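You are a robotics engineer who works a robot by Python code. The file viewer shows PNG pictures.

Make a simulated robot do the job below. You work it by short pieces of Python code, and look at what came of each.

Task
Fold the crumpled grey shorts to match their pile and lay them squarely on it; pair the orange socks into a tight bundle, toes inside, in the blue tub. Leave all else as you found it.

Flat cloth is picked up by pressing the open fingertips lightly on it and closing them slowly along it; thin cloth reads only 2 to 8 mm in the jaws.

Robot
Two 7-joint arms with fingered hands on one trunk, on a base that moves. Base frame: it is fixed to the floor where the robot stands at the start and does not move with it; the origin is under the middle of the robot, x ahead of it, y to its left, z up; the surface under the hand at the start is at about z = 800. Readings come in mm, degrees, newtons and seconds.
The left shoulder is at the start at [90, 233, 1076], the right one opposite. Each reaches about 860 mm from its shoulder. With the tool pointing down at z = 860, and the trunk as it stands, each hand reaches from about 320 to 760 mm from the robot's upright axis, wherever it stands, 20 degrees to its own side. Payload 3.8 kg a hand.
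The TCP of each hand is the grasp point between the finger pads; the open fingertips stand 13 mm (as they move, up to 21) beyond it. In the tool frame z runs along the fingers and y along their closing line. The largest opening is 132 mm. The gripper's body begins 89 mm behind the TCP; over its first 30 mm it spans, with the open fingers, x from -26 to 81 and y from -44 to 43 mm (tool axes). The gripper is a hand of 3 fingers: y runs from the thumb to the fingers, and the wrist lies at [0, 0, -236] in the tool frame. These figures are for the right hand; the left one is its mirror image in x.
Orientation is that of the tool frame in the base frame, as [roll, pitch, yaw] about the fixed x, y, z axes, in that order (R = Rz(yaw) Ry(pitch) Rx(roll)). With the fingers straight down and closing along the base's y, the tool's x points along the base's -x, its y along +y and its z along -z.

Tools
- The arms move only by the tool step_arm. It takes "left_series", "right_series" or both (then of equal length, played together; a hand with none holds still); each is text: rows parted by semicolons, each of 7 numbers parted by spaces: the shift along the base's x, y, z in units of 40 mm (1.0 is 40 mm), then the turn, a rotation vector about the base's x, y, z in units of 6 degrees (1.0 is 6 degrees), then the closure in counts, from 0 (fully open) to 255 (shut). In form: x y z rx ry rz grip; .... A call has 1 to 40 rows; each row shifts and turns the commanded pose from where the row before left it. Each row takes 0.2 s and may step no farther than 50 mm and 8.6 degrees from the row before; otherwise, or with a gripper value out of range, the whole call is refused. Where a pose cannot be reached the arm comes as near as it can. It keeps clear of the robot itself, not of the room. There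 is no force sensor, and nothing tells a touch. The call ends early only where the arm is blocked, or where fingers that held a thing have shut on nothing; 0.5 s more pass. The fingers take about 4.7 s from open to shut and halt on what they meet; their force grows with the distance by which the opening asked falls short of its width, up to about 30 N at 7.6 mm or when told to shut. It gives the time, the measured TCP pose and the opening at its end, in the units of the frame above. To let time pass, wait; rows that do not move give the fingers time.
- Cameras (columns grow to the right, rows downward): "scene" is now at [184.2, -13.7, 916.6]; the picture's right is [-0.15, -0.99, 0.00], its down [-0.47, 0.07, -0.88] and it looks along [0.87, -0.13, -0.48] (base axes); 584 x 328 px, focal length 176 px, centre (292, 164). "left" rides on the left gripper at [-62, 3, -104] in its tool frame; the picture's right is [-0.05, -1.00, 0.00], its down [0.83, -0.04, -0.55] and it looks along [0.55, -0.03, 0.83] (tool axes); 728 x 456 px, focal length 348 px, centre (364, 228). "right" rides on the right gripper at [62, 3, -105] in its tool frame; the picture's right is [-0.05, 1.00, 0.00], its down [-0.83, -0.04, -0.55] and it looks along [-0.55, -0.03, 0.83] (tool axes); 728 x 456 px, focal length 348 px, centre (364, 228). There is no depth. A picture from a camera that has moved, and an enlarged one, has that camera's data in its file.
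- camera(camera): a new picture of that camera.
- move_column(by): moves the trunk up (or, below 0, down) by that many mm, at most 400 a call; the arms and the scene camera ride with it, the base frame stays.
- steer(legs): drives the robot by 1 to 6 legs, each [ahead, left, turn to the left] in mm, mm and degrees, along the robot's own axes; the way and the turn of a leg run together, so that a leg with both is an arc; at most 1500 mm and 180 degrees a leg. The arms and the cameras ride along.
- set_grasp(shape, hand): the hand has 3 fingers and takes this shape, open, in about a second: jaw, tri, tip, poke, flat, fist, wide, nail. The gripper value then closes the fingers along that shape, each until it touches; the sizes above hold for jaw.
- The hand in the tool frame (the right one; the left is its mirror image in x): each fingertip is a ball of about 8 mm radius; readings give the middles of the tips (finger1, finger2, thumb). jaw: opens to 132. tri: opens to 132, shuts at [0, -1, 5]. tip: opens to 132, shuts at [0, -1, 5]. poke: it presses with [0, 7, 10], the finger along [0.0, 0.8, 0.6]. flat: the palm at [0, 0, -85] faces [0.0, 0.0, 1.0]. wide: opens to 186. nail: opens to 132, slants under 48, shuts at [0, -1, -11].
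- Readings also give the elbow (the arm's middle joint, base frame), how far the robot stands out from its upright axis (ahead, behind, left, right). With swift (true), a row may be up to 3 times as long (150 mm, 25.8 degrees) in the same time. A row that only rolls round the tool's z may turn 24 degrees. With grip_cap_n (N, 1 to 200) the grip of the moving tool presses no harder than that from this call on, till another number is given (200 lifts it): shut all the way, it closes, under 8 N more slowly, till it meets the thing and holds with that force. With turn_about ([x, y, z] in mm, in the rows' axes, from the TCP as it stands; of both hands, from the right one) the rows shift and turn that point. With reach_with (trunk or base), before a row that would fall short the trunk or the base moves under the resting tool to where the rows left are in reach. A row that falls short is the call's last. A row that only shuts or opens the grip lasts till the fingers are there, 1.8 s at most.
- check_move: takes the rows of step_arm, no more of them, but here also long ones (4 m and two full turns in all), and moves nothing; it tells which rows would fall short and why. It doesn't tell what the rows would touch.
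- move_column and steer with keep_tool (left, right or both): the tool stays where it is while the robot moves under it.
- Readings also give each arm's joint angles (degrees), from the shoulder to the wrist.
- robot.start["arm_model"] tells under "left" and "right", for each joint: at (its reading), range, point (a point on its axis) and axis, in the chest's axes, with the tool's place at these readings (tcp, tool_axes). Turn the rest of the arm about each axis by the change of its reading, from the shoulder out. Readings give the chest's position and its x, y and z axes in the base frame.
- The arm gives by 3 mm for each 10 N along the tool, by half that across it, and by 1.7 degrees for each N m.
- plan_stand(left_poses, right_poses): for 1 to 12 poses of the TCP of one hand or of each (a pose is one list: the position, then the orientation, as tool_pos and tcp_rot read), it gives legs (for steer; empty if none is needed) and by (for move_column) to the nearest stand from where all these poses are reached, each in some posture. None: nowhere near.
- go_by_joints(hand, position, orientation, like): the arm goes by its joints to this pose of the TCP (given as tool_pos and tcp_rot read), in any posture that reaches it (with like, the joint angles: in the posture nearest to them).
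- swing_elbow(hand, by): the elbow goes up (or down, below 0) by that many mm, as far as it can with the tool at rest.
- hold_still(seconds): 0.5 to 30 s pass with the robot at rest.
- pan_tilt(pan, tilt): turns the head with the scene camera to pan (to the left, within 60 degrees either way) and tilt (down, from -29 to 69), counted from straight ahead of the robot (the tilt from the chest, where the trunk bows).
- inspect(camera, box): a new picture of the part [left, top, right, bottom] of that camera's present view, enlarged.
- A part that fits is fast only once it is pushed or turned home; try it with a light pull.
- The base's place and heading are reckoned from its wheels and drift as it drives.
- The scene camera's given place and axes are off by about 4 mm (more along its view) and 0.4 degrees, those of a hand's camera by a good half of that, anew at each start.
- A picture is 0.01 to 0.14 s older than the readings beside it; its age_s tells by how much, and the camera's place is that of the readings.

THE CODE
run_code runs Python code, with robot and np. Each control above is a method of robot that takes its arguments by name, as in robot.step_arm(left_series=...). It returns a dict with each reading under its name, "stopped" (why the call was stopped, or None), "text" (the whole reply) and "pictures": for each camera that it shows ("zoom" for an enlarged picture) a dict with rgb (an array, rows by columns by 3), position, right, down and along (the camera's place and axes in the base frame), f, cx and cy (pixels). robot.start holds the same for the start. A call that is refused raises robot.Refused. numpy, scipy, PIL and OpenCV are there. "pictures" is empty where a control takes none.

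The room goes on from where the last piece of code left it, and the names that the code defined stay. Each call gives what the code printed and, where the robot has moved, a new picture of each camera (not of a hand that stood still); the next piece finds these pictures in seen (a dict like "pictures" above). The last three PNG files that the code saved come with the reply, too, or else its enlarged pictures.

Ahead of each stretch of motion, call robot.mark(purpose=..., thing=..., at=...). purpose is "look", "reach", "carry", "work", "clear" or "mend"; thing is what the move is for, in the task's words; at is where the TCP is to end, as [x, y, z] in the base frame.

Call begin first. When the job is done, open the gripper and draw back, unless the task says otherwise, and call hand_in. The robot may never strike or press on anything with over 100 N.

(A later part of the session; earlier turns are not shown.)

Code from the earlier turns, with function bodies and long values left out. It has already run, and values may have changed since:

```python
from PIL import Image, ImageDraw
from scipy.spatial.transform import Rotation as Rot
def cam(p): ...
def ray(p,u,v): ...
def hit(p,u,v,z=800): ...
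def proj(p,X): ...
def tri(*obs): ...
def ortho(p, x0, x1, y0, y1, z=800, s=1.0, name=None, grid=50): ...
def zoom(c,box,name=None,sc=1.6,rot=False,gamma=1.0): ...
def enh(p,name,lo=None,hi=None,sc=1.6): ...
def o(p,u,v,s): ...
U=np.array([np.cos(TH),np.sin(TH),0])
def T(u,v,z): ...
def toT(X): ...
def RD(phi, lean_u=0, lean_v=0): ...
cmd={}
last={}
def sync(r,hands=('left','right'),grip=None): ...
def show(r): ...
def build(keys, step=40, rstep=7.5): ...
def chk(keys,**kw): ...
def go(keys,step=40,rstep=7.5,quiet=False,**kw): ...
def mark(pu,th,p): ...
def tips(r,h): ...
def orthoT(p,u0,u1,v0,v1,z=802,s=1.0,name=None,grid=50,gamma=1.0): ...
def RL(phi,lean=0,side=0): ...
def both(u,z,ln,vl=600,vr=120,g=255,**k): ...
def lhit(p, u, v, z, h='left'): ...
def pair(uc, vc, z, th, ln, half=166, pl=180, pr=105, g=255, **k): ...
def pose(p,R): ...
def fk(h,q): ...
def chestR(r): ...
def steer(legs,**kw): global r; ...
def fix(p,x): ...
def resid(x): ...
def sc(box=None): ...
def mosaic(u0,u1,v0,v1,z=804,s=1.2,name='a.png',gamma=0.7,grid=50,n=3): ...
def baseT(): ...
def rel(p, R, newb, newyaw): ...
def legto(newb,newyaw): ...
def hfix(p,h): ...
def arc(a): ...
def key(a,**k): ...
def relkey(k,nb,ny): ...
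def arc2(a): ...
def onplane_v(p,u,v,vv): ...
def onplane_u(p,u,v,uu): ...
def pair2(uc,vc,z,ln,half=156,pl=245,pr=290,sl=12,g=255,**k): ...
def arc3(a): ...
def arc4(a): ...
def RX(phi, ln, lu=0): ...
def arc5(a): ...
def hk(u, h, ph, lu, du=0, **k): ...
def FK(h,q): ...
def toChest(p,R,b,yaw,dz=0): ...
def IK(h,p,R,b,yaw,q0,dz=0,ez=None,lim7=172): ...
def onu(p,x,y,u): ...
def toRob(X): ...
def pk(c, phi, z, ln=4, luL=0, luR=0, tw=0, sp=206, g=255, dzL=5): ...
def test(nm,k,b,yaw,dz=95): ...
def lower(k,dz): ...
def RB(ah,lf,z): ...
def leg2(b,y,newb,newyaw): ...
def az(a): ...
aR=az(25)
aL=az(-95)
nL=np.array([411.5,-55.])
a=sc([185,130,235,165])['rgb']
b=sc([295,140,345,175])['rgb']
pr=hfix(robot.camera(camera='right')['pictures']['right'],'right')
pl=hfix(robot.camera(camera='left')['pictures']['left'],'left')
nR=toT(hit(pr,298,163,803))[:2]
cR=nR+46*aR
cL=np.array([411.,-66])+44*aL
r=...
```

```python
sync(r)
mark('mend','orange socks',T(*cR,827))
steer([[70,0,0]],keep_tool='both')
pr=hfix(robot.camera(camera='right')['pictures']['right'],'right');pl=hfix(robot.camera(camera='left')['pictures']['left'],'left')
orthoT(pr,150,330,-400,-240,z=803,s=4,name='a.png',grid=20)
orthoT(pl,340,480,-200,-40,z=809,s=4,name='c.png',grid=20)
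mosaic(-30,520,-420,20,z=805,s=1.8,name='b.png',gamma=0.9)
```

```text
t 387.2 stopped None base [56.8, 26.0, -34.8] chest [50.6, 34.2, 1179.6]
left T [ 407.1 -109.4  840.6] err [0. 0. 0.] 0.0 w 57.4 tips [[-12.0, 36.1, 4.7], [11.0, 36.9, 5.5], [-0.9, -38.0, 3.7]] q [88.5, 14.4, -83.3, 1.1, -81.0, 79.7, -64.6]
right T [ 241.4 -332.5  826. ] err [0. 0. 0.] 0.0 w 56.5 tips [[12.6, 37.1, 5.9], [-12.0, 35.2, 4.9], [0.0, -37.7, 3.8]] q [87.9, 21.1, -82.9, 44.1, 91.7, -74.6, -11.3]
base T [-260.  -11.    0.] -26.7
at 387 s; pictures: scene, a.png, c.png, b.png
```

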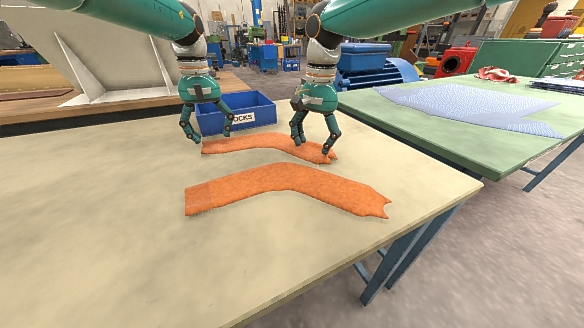

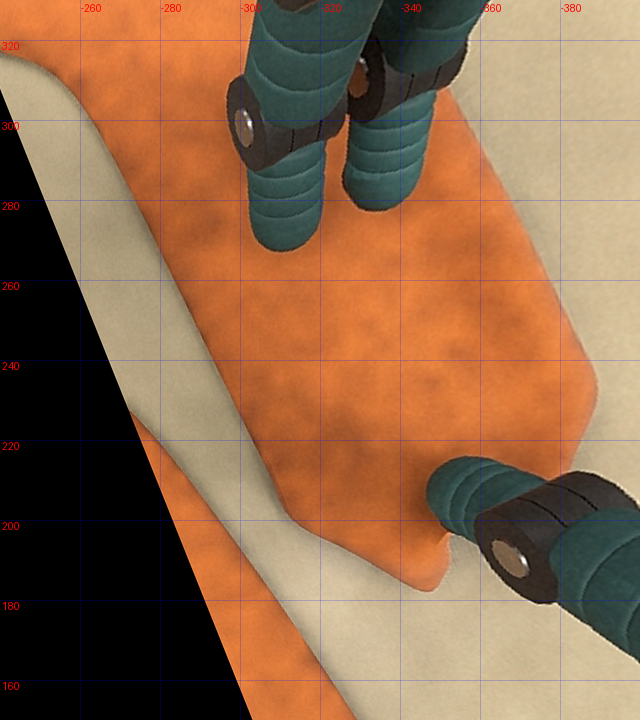

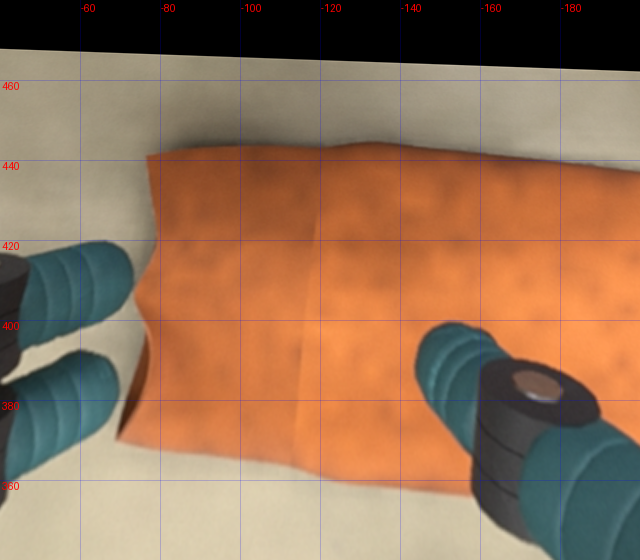

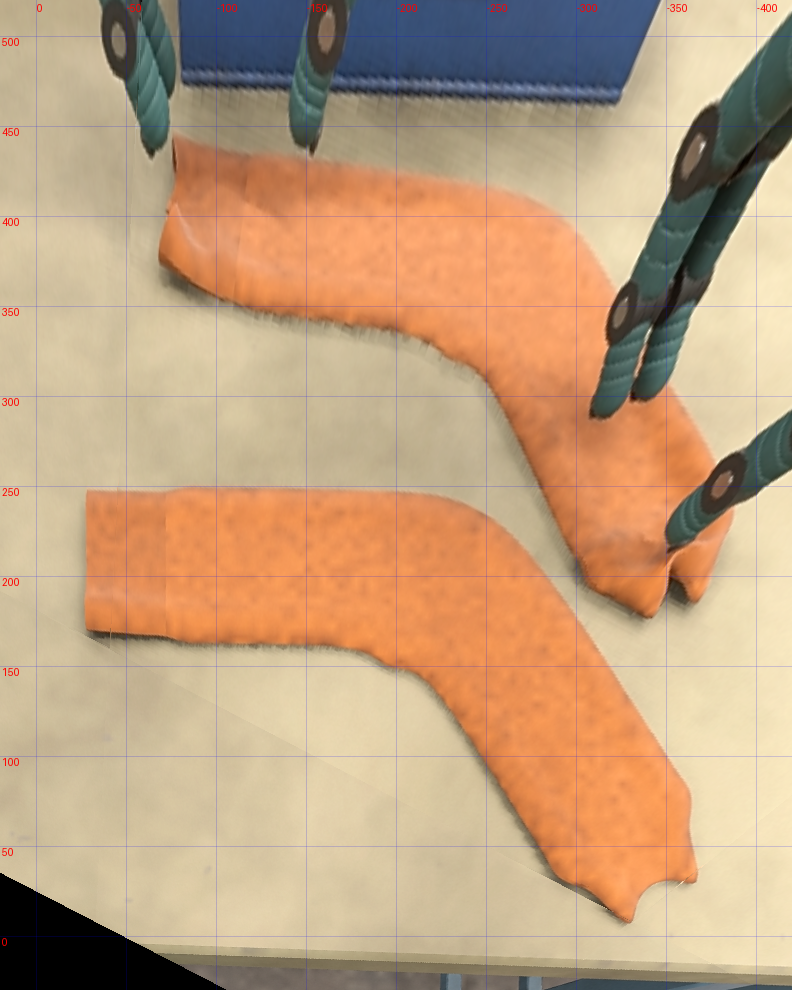

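```python
print([l for l in r['text'].split('\n') if ':' not in l[:32]])
cR=np.array([247.,-331]);cL=np.array([402.,-124])
ks=[dict(right=(T(*cR,822),RL(115,1),145),left=(T(*cL,832),RX(175,2.5,9),145),n=3),
    dict(right=(T(*cR,811),None,145),left=(T(*cL,820),None,145),n=3)]
c=chk(ks)
if 'every row is in reach' in c['text']:
    mark('mend','orange socks',T(*cR,811));r=go(ks)
    zoom('scene',[150,90,390,210],'b.png',2.0)
```

```text
[]
6 rows: left hand would fall short: row 1, 2, 3 (row 1: joint 4 at its end (1 is at the shoulder); short by 5.0 mm and 3.0 degrees; another posture of the arm reaches the last pose; with reach_with the robot looks for a place from which the rows are in reach)
left fingertips at the last pose, as now bent (base frame): [[716.0, -147.0, 819.0], [694.0, -140.0, 814.0], [688.0, -216.0, 814.0]]
right fingertips at the last pose, as now bent (base frame): [[545.0, -340.0, 806.0], [551.0, -363.0, 807.0], [478.0, -373.0, 807.0]]
at 387 s; pictures: scene
```

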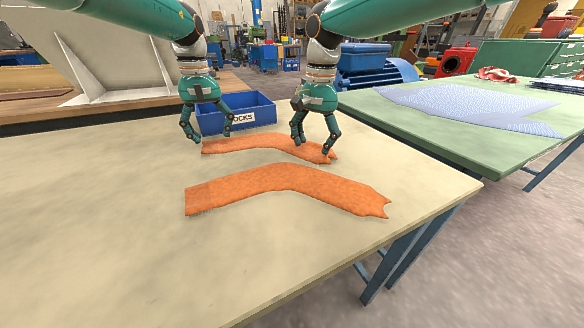

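```python
def chq(keys,**kw):
    rows,cur=build(keys,**kw)
    c=robot.check_move(**{h+'_series':'; '.join(v) for h,v in rows.items()})
    s=[l[:170] for l in c['text'].split('\n') if 'fingertips' not in l];print(len(list(rows.values())[0]),s);return 'every row is in reach' in c['text']
for p1,R1 in [(T(400,-112,840),RX(175,1,8)),(T(395,-105,848),RX(175,1,8)),(T(385,-100,845),RX(175,1,0)),(T(405,-112,855),RX(175,-4,6)),(T(407,-109,865),RX(175,1,0))]:
    chq([dict(left=(p1,R1,145),n=1),dict(left=(T(*cL,832),RX(175,2.5,9),145),n=2),dict(left=(T(*cL,820),None,145),n=2)],rstep=8.5)
```

```text
5 ['left hand would fall short: row 1, 3 (row 1: joint 4 at its end (1 is at the shoulder); short by 8.0 mm and 8.0 degrees; another posture of the arm reaches the last pose;']
5 ['left hand would fall short: row 1, 2, 3 (row 1: joint 4 at its end (1 is at the shoulder); short by 16.0 mm and 8.0 degrees; another posture of the arm reaches the last p']
5 ['left hand would fall short: row 1 (row 1: joint 4 at its end (1 is at the shoulder); short by 24.0 mm and 0.0 degrees; another posture of the arm reaches the last pose; w']
5 ['left hand would fall short: row 1, 2, 3, 5 (row 1: joint 4 at its end (1 is at the shoulder); short by 15.0 mm and 8.0 degrees; another posture of the arm reaches the las']
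5 ['left hand would fall short: row 1, 2, 3 (row 1: joint 4 at its end (1 is at the shoulder); short by 13.0 mm and 0.0 degrees; another posture of the arm reaches the last p']
at 387 s; pictures: scene
```

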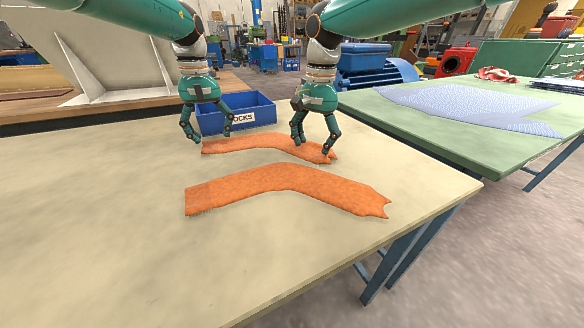

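```python
Cw=Rot.from_matrix(np.array(last['chest axes']).T);cp=np.array(last['chest position'])
Qb=Rot.from_euler('z',last['robot x, y, heading'][2],degrees=True)
CR=Qb.inv()*Cw;CP=Qb.inv().apply(cp-np.array([*last['robot x, y, heading'][:2],0]))
b,y=baseT();q0=np.array(last['left_joint angles']);pT,RT=T(400,-122,848),RX(175,2.5,10)
q1,ep,er=IK('left',pT,RT,b,y,np.array([84,35,-81,40,-80,72,-52.]),ez=1155);print(q1.round(),ep,er)
for s in np.linspace(0,1,6):
    p,R,_=FK('left',q0+(q1-q0)*s);print(toT(Cw.apply(p)+cp).round())
```

```text
[ 88.  34. -86.  49. -94.  72. -32.] 5.754957536315881e-13 4.468290672381448e-14
[ 407. -109.  840.]
[ 413. -113.  841.]
[ 415. -117.  843.]
[ 414. -120.  844.]
[ 409. -121.  846.]
[ 400. -122.  848.]
at 387 s; pictures: none, as the robot has not moved
```

```python
mark('mend','orange socks',T(*cL,820))
r=robot.go_by_joints(hand='left',position=[float(a) for a in pT],orientation=[float(a) for a in RT.as_euler('xyz',degrees=True)],like=[float(a) for a in q1]);sync(r,('left',));show(r)
ks=[dict(right=(T(*cR,820),RL(115,1),145),left=(T(*cL,829),RX(175,2.5,8),145),n=2),
    dict(right=(T(*cR,811),None,145),left=(T(*cL,820),None,145),n=2)]
if chq(ks):
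    r=go(ks)
    zoom('scene',[150,90,390,210],'b.png',2.0)
```

```text
t 389.3 stopped None base [56.7, 26.1, -34.8] chest [49.2, 35.1, 1180.3]
left T [ 399.6 -122.   848.5] err [0. 0. 0.] 0.0 w 57.4 tips [[-12.0, 36.1, 4.7], [11.0, 36.9, 5.5], [-0.9, -38.0, 3.7]] q [88.2, 32.9, -87.3, 48.0, -93.1, 71.8, -32.5]
right T [ 240.9 -332.2  826.6] err [-0.4  0.4  0.6] 0.1 w 56.5 tips [[12.6, 37.1, 5.9], [-12.0, 35.2, 4.9], [0.0, -37.7, 3.8]] q [87.7, 20.7, -82.9, 43.5, 91.8, -74.6, -11.6]
4 ['every row is in reach']
t 390.6 stopped None base [56.7, 26.1, -34.8] chest [49.0, 35.3, 1180.4]
left T [ 401.5 -124.5  820.5] err [-0.5 -0.4  0.5] 0.3 w 57.3 tips [[-12.0, 36.1, 4.7], [11.0, 36.9, 5.5], [-0.2, -37.2, 4.2]] q [85.8, 28.2, -86.6, 38.9, -91.8, 70.5, -38.1]
right T [ 245.7 -331.1  812.1] err [-1.3  0.1  1.1] 0.3 w 56.5 tips [[12.6, 37.1, 5.9], [-12.0, 35.2, 4.9], [0.0, -37.7, 3.8]] q [86.7, 17.3, -82.7, 37.3, 91.5, -73.9, -14.7]
at 391 s; pictures: scene, right, left, b.png
```

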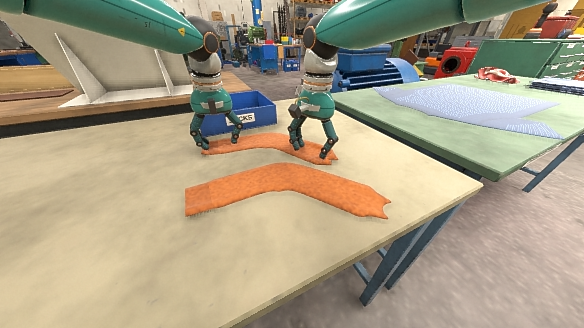

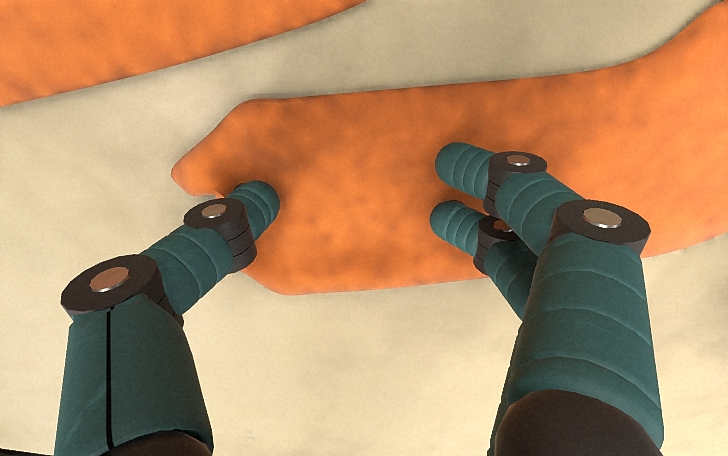

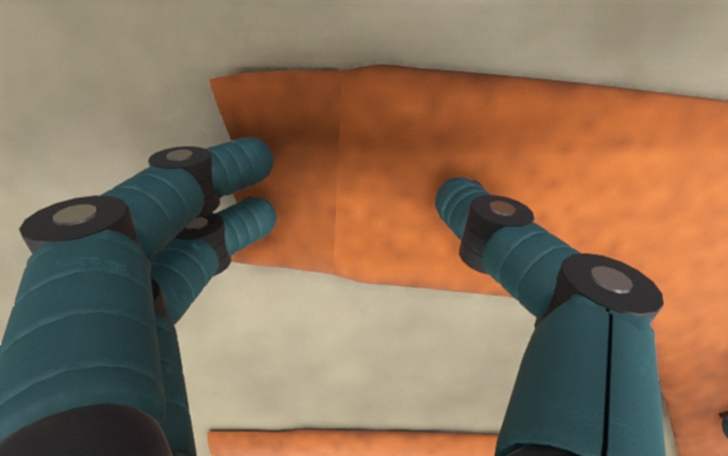

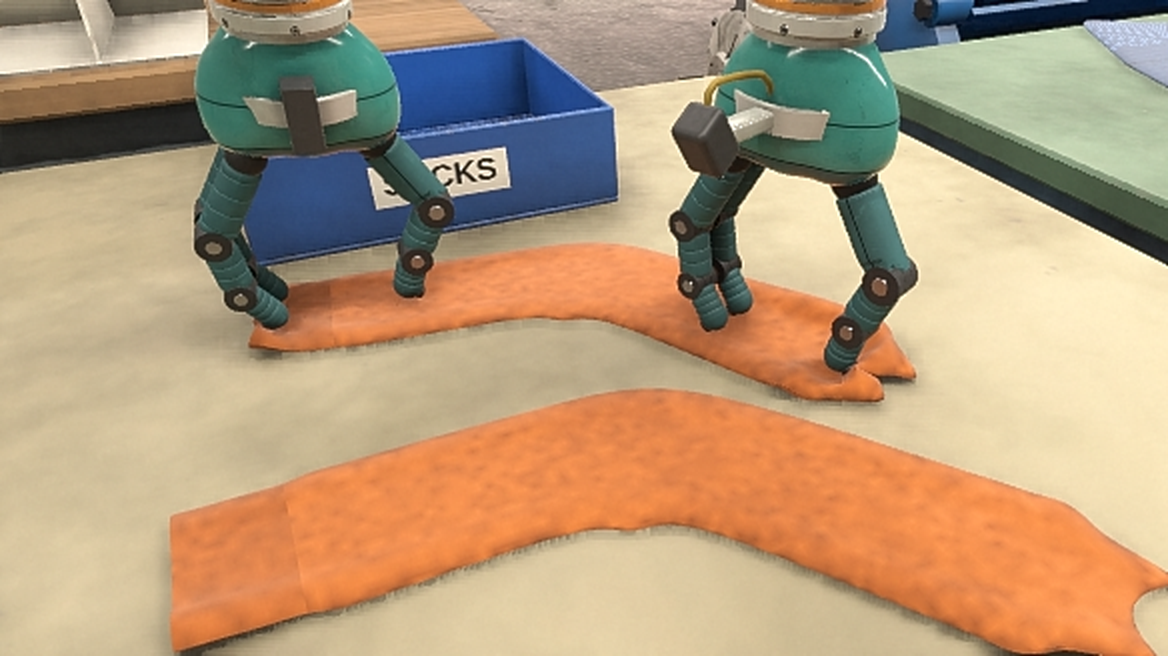

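```python
mark('mend','orange socks',T(*(cR+24*aR),807))
ks=[dict(right=(T(*cR,808),None,145),left=(T(*cL,816.5),None,145),n=1),
    dict(right=(T(*(cR+22*aR),807),RL(115,1),255),left=(T(*(cL+22*aL),815.5),RX(175,2.5,10),255),n=14,ramp=True),dict(right=(None,None,255),left=(None,None,255),n=2)]
if chq(ks):
    r=go(ks)
    zoom('scene',[150,90,390,210],'b.png',2.0)
```

```text
17 ['every row is in reach']
t 394.3 stopped None base [56.7, 26.1, -34.8] chest [48.9, 35.1, 1179.5]
left T [ 399.  -145.4  817.3] err [-1.   0.6  1.8] 0.3 w 10.7 tips [[-11.8, 8.3, 3.1], [11.9, 8.4, 2.4], [0.0, -4.9, 0.1]] q [86.7, 24.5, -86.9, 35.2, -92.7, 69.6, -37.3]
right T [ 264.6 -321.7  810.2] err [-2.3  0.3  3.2] 0.3 w 9.4 tips [[12.7, 6.8, 2.8], [-12.0, 8.8, 3.4], [-0.5, -4.8, -0.4]] q [89.3, 1.1, -79.6, 5.7, 92.8, -75.2, -30.8]
at 394 s; pictures: scene, right, left, b.png
```

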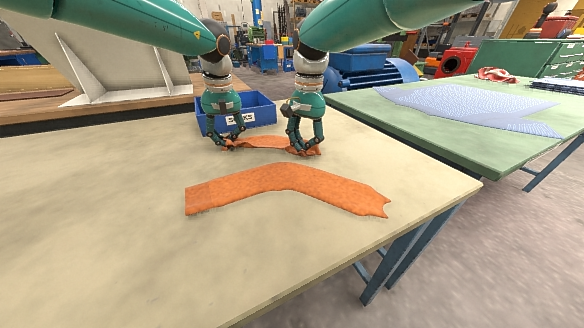

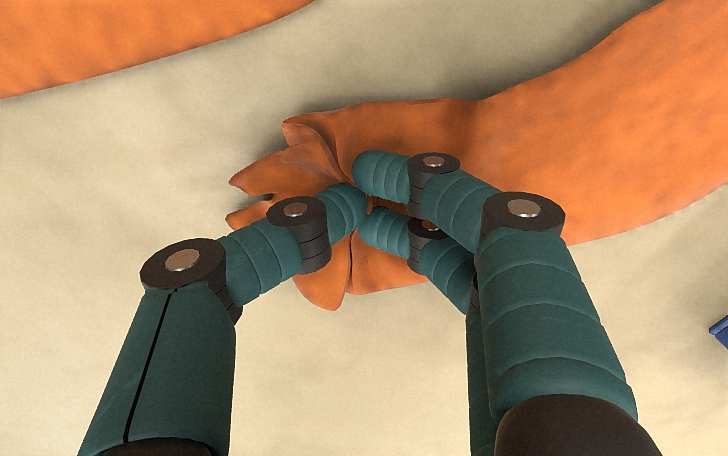

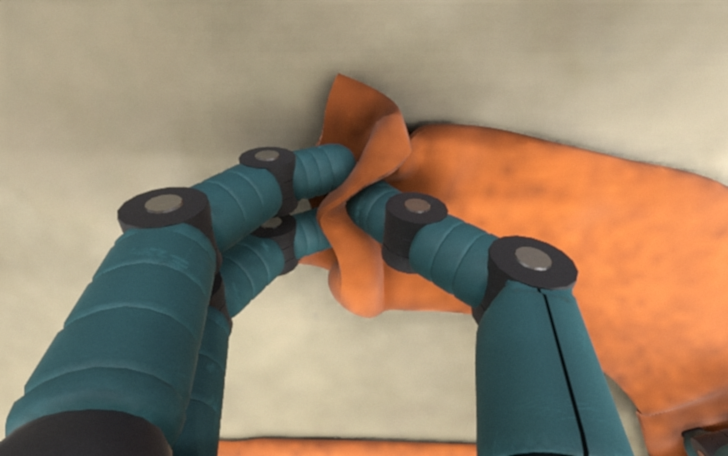

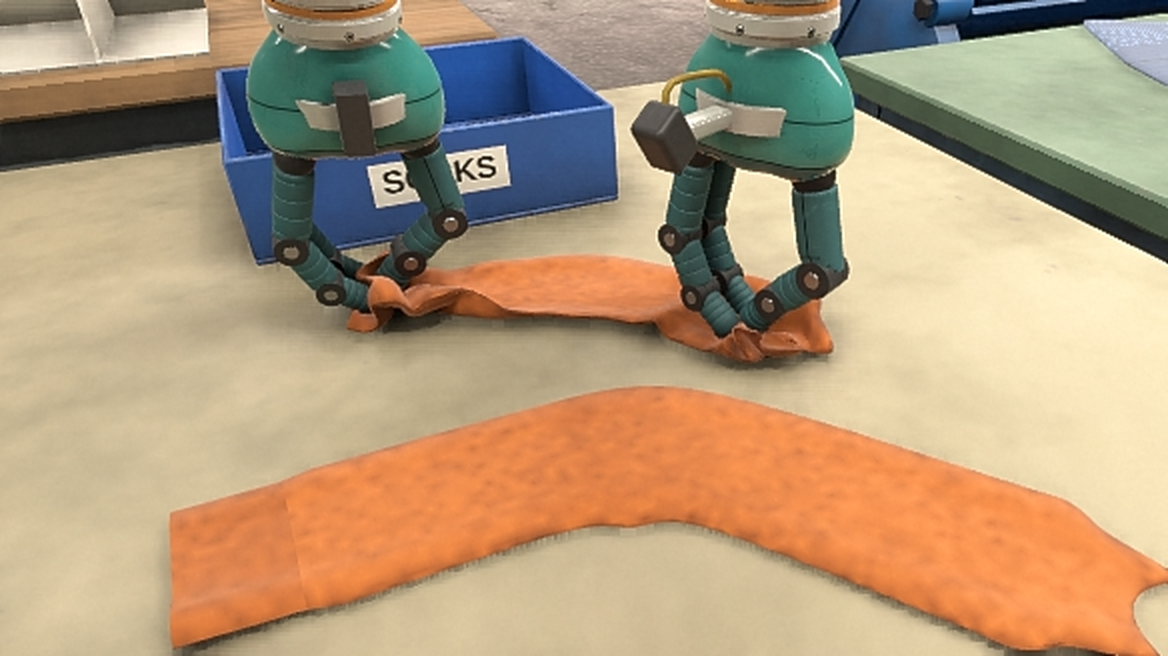

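```python
tR=np.array([111.,-297]);tL=np.array([215.,-118]);nn=az(-30)
def sk(n_,h,gr=255,lu=0,lnR=1,lnL=1,phiR=120.5,phiL=180):
    return dict(right=(T(*(tR+n_*nn),812+h),RX(phiR,lnR,lu),gr),left=(T(*(tL+n_*nn),819+h),RX(phiL,lnL,lu),gr))
k1=[dict(right=(T(258,-320,830),RX(115,1,2),255),left=(T(390,-146,838),RX(175,2,9),255),n=2),
    dict(right=(T(235,-325,885),RX(117,1,3),255),left=(T(352,-150,892),RX(177,2,6),255),n=4),dict(sk(92,100,lu=3),n=4)]
chq(k1)
for d in [(-10,0,10),(-20,0,25),(0,0,20),(-3,0,4)]:
    chq([dict(right=(cmd['right'][0]+d[0]*U+np.array([0,0,d[2]]),None,255),n=1)]+k1[1:])
```

```text
10 ['every row is in reach']
9 ['every row is in reach']
9 ['every row is in reach']
9 ['every row is in reach']
9 ['every row is in reach']
at 394 s; pictures: scene
```

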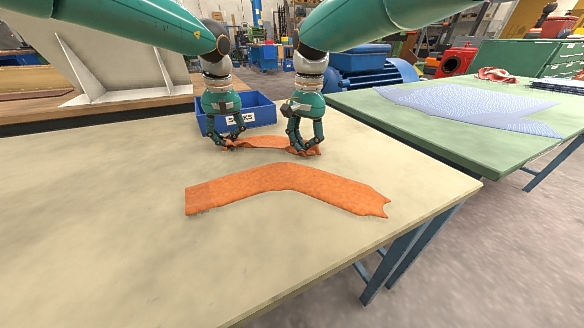

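```python
mark('carry','orange socks',T(*(tR+92*nn),912))
r=go(k1)
zoom('scene',[150,70,390,220],'b.png',2.0)
```

```text
t 396.8 stopped None base [56.6, 26.1, -34.8] chest [49.9, 34.2, 1179.3]
left T [ 294.3 -163.2  918.9] err [-0.2  0.9 -0.1] 0.2 w 9.9 tips [[-11.8, 8.3, 3.1], [11.9, 8.4, 2.4], [0.0, -6.1, 0.3]] q [94.6, 38.4, -83.6, 70.9, -87.5, 80.7, -11.5]
right T [ 189.1 -342.5  912.3] err [-1.4  0.7  0.3] 0.1 w 6.7 tips [[12.7, 6.8, 2.8], [-12.0, 8.8, 3.4], [0.1, -4.4, -0.3]] q [91.1, 40.2, -79.2, 76.3, 90.3, -78.6, -2.7]
at 397 s; pictures: scene, right, left, b.png
```

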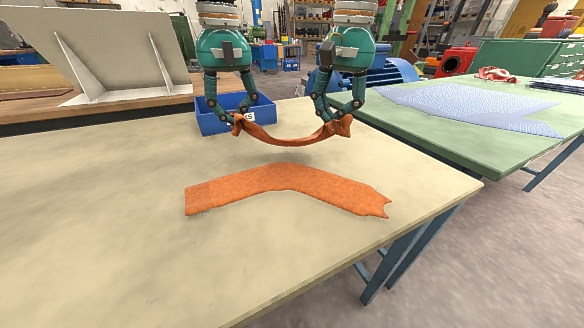

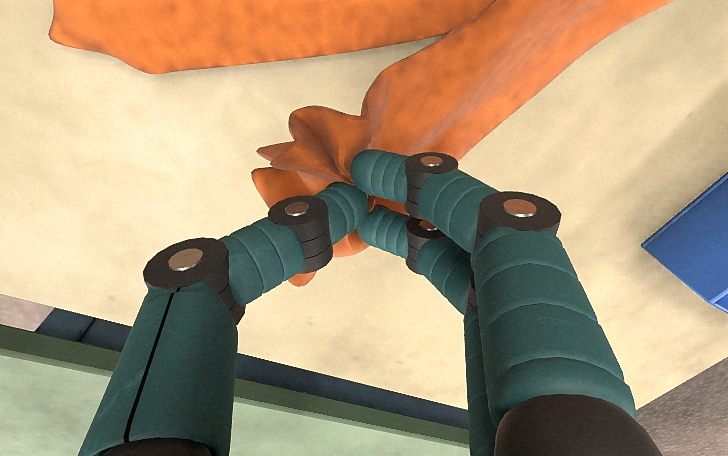

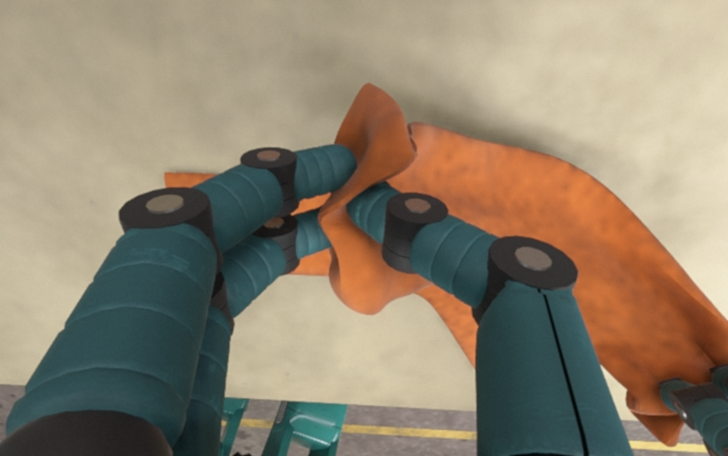

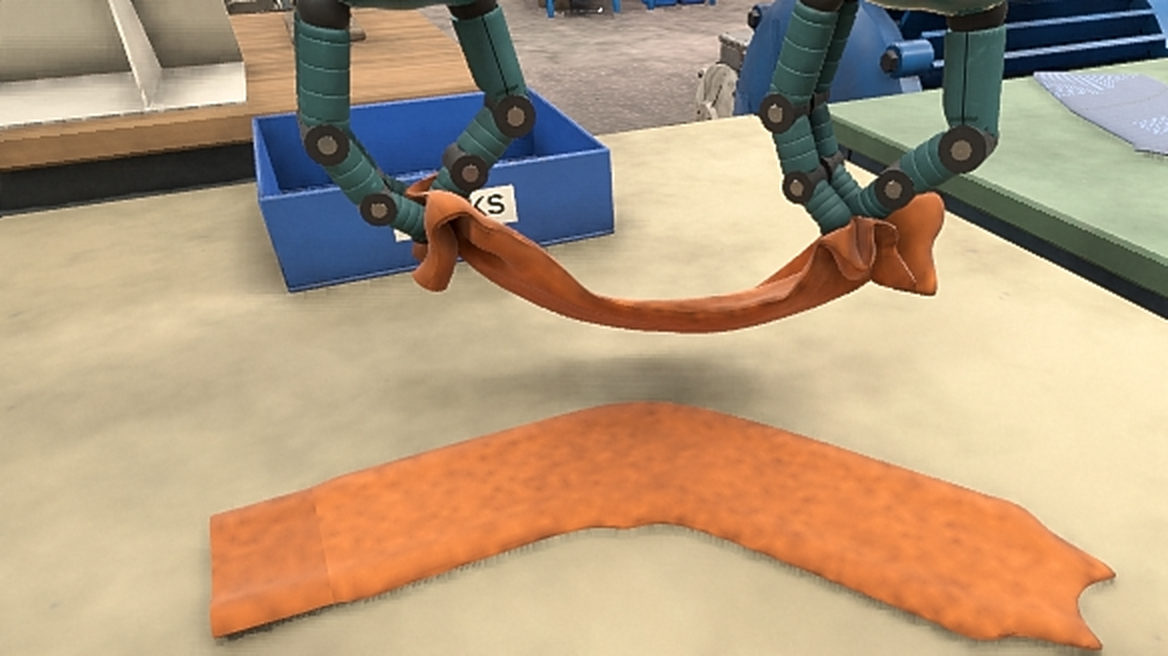

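```python
ks=[dict(sk(22,58),n=4),dict(sk(0,8),n=5)]
if chq(ks):
    mark('carry','orange socks',T(*tR,820));r=go(ks)
    zoom('scene',[170,110,410,240],'b.png',2.0)
    mosaic(-30,330,-420,20,z=808,s=2.2,name='a.png',gamma=1.1)
```

```text
9 ['every row is in reach']
t 402.5 stopped None base [56.7, 26.1, -34.8] chest [49.7, 34.9, 1179.8]
left T [ 213.8 -117.8  826.3] err [-1.1  0.3 -0.7] 0.5 w 9.9 tips [[-11.8, 8.3, 3.1], [11.9, 8.4, 2.4], [0.0, -6.1, 0.3]] q [85.2, 43.7, -87.4, 91.3, -95.0, 72.5, 2.7]
right T [ 109.7 -296.1  820.5] err [-1.1  1.1  0.5] 0.4 w 6.1 tips [[11.4, 6.4, 3.0], [-12.0, 6.2, 3.1], [0.1, -4.4, -0.3]] q [82.9, 41.6, -84.8, 93.2, 81.9, -72.8, 12.1]
at 402 s; pictures: scene, right, left, b.png, a.png
```

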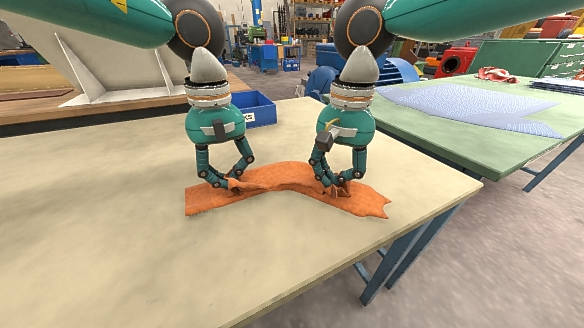

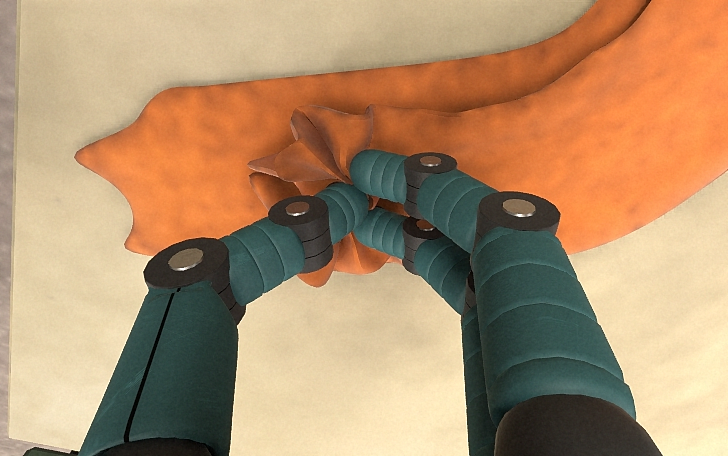

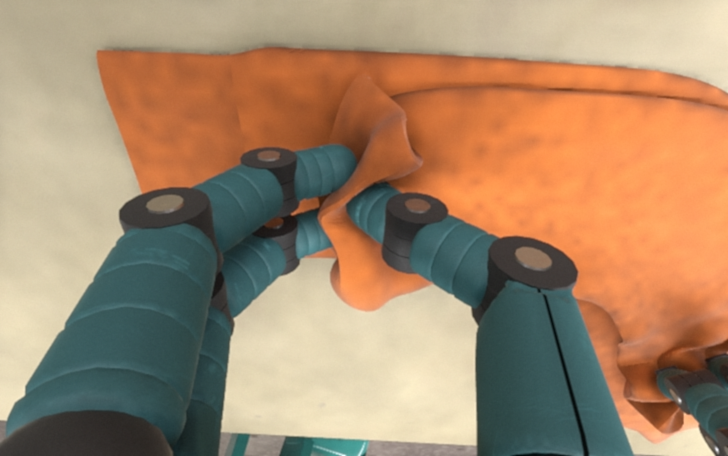

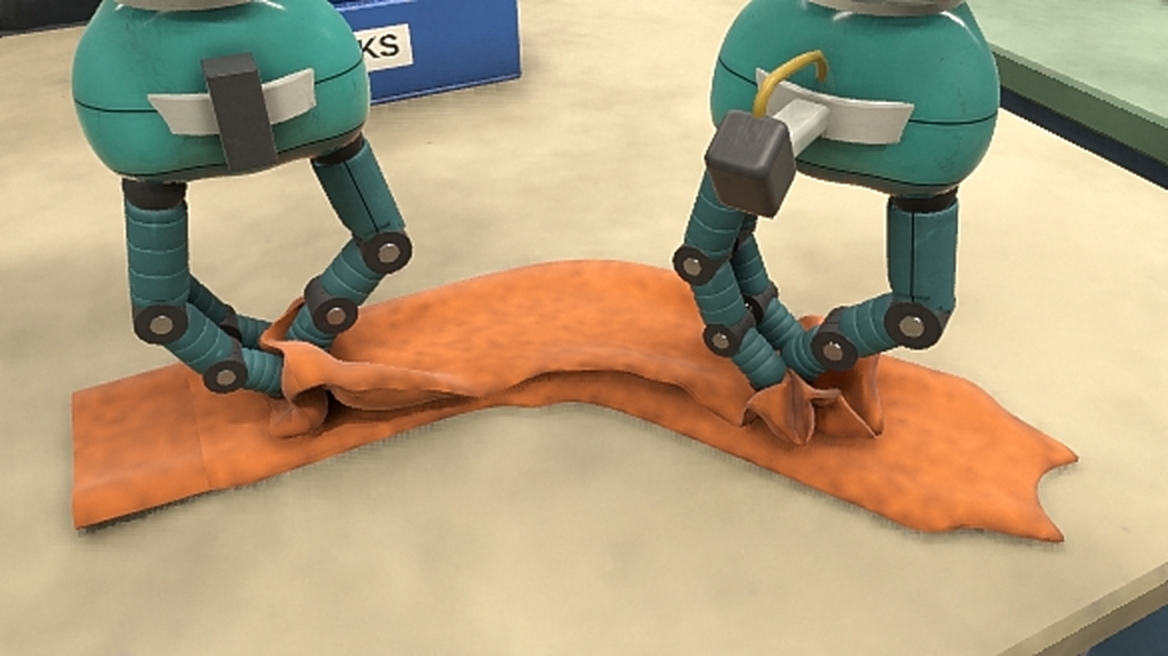

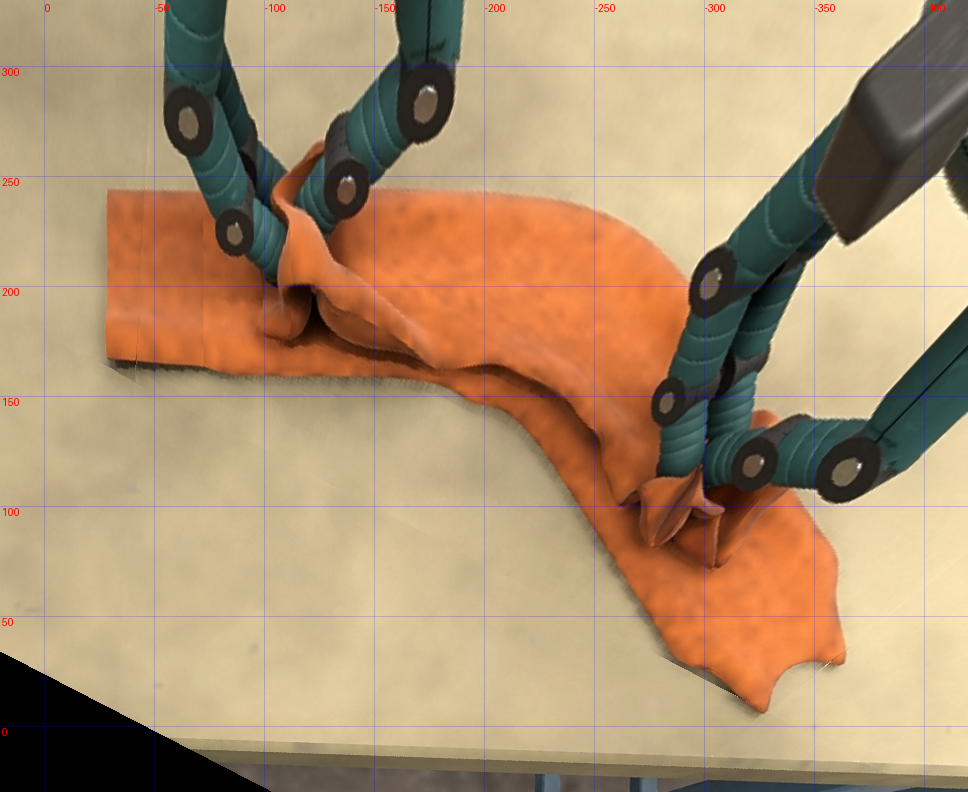

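```python
aR2=az(30.5);aL2=az(-90)
ks=[dict(right=(T(*(tR-2*aR2),812.5),RL(120.5,1),255),left=(T(*(tL-2*aL2),818.5),RL(180,1),255),n=2),
    dict(right=(T(*(tR-36*aR2),812.5),None,135),left=(T(*(tL-36*aL2),819),None,135),n=13,ramp=True),dict(right=(None,None,135),left=(None,None,135),n=1)]
if chq(ks):
    mark('work','orange socks',T(*(tR-36*aR2),812));r=go(ks)
    zoom('scene',[170,110,410,240],'b.png',2.0)
    mosaic(-30,330,-420,20,z=808,s=2.2,name='a.png',gamma=1.1)
```

```text
16 ['every row is in reach']
t 406.1 stopped None base [56.7, 26.1, -34.8] chest [49.5, 34.9, 1179.9]
left T [214.1 -82.1 819.1] err [-0.9  0.1  0.1] 0.6 w 63.7 tips [[-12.5, 39.4, 4.1], [11.8, 38.6, 5.0], [0.3, -42.1, 3.7]] q [83.0, 49.4, -88.0, 97.2, -96.9, 70.7, 2.9]
right T [  79.  -314.6  813.3] err [-0.9  0.8  0.8] 0.3 w 62.2 tips [[12.1, 37.1, 5.3], [-11.2, 38.9, 5.0], [0.1, -40.8, 3.5]] q [80.5, 47.1, -85.1, 99.5, 80.0, -71.7, 13.1]
at 407 s; pictures: scene, right, left, b.png, a.png
```

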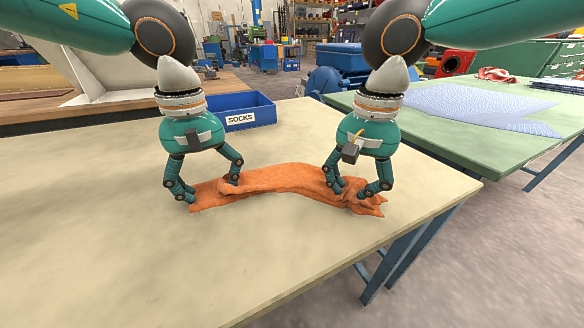

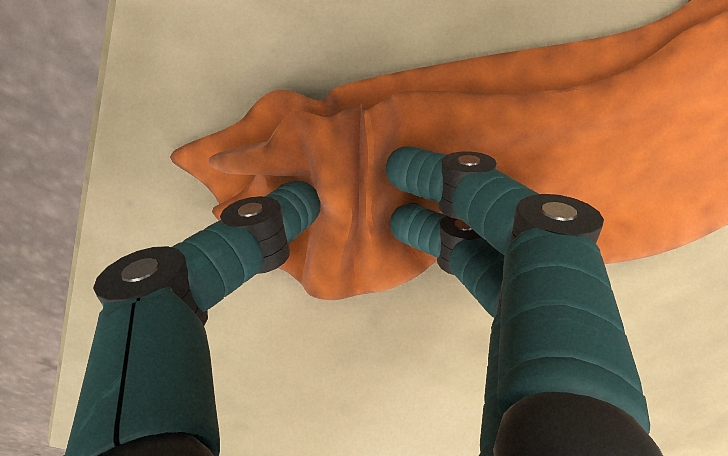

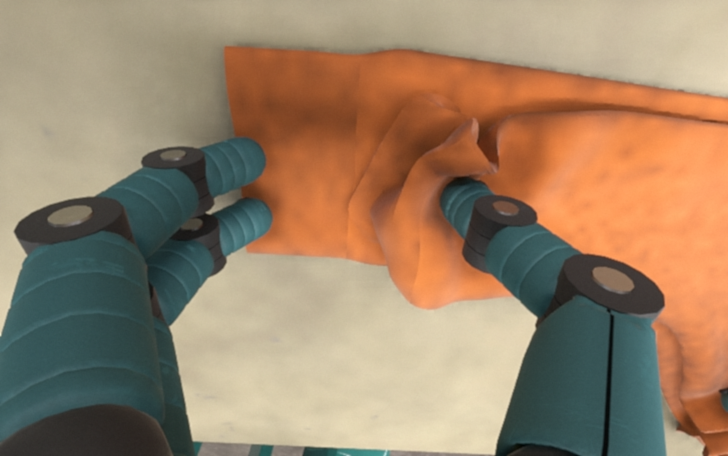

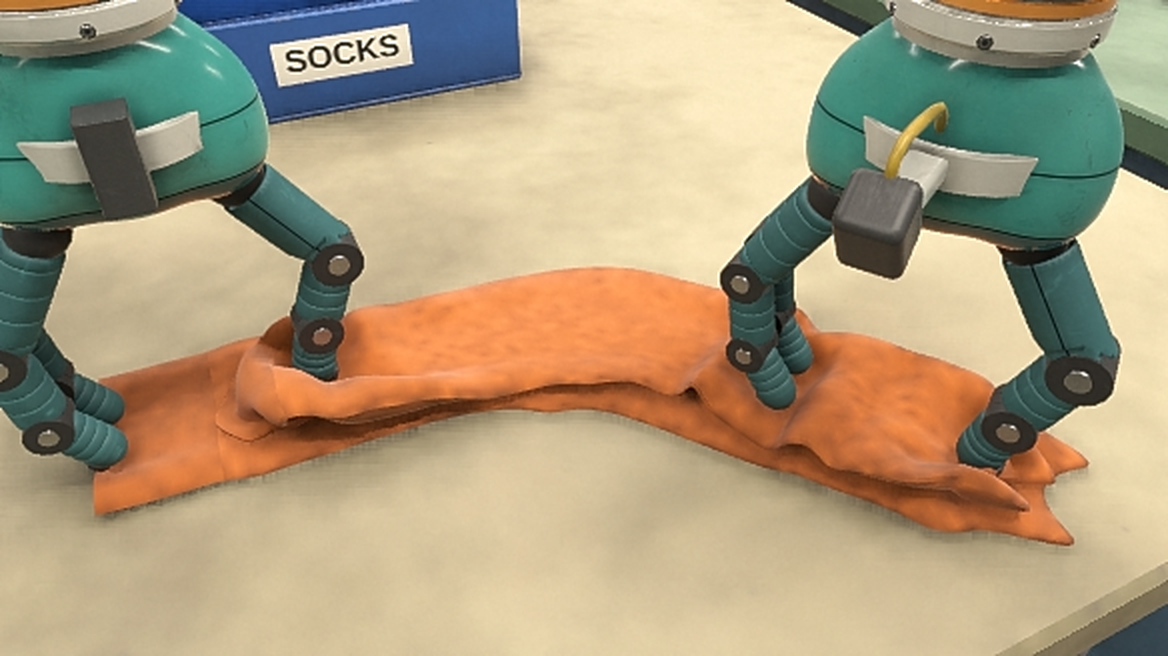

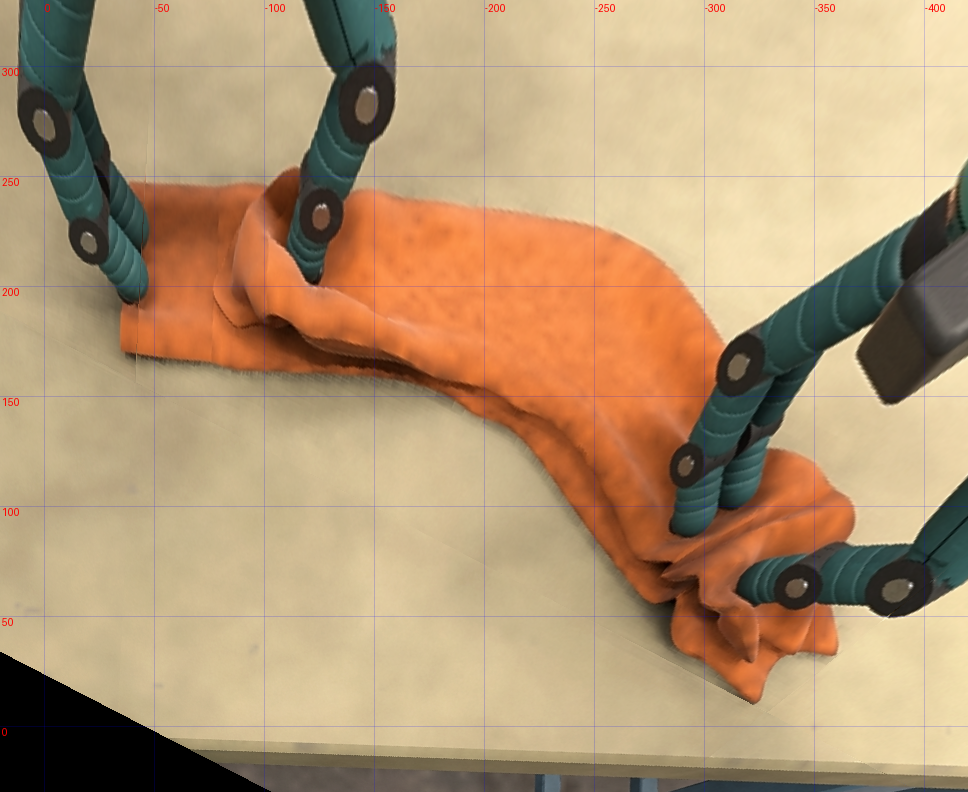

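```python
r0=robot.check_move(right_series='0 0 0 0 0 0 135');print(r0['text'])
c=robot.camera(camera='right');print(c['text']);print([k for k in c])
Image.fromarray(c['pictures']['right']['rgb'].astype(np.uint8)).save('a.png')
zoom('scene',[170,110,410,240],'b.png',2.0)
```

```text
every row is in reach
right fingertips at the last pose, as now bent (base frame): [[363.0, -304.0, 809.0], [373.0, -326.0, 809.0], [330.0, -331.0, 809.0]]
taken
['stopped', 'text', 'taken', 'pictures']
at 407 s; pictures: scene, a.png, b.png
```

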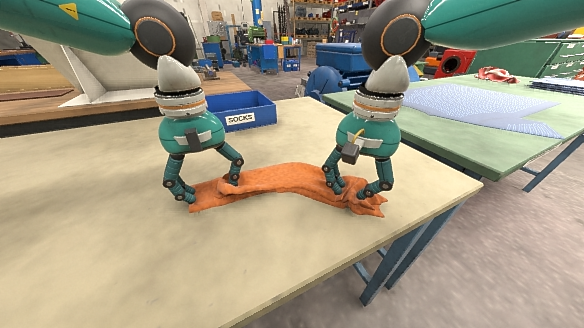

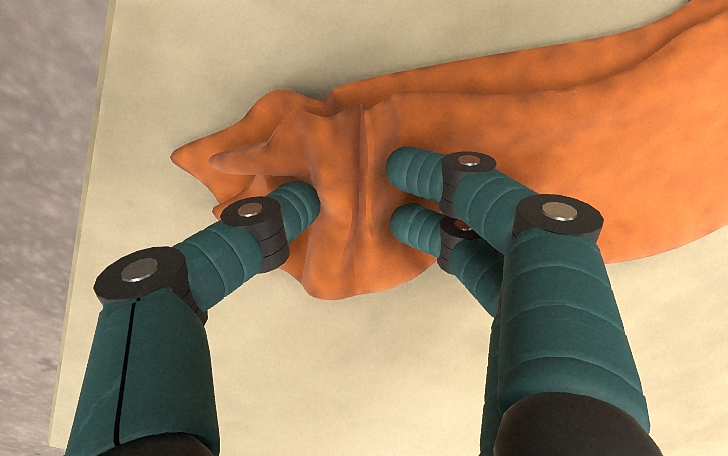

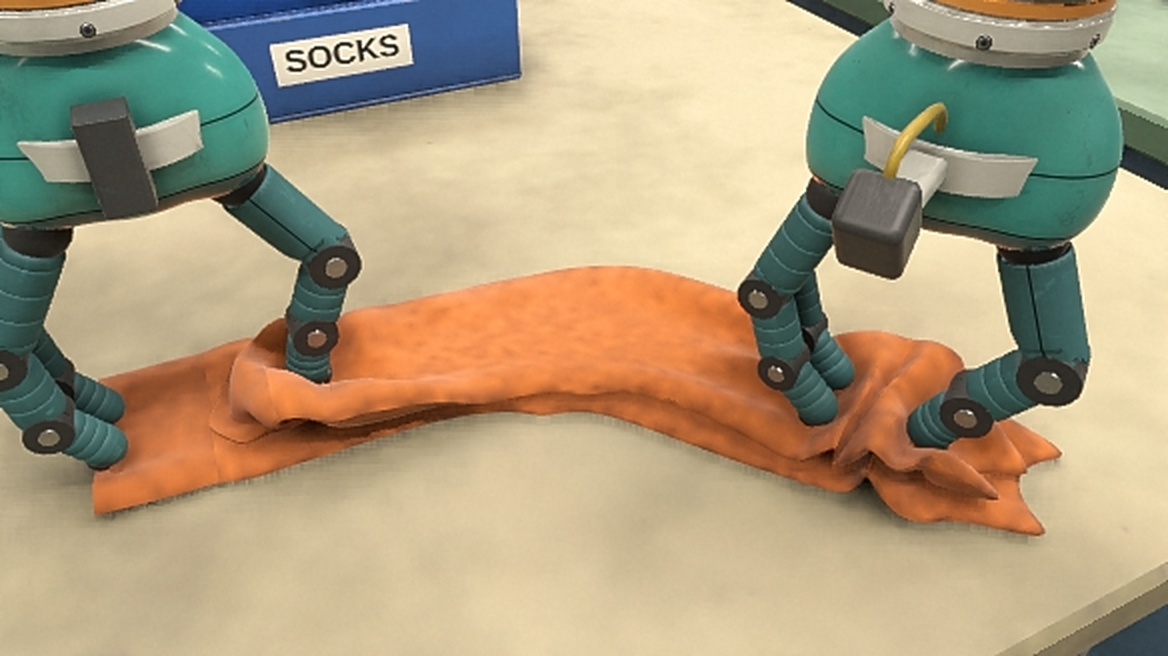

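```python
mark('clear','orange socks',T(60,-325,850))
ks=[dict(right=(T(79,-315,838),RL(120.5,1),135),left=(T(214,-80,846),RL(180,1),135),n=2),
    dict(right=(T(58,-327,852),RL(120.5,1),95),left=(T(214,-72,872),RL(180,1),135),n=8)]
r=go(ks)
zoom('scene',[170,110,410,240],'b.png',2.0)
mosaic(-30,330,-420,20,z=808,s=2.2,name='a.png',gamma=1.1)
```

```text
t 409.3 stopped None base [56.7, 26.1, -34.8] chest [49.8, 34.6, 1179.6]
left T [213.2 -72.4 871.8] err [-0.8 -0.3 -0.2] 0.4 w 61.4 tips [[-12.5, 39.4, 4.1], [11.8, 38.6, 5.0], [0.3, -39.7, 3.3]] q [87.0, 54.1, -85.3, 102.3, -92.6, 75.2, 3.3]
right T [  56.9 -326.2  852.2] err [-0.9  0.9  0.2] 0.3 w 80.3 tips [[12.0, 49.1, 5.8], [-11.8, 48.7, 5.0], [-0.3, -49.4, 4.2]] q [83.2, 53.6, -83.9, 107.1, 83.0, -73.7, 14.2]
at 409 s; pictures: scene, right, left, b.png, a.png
```

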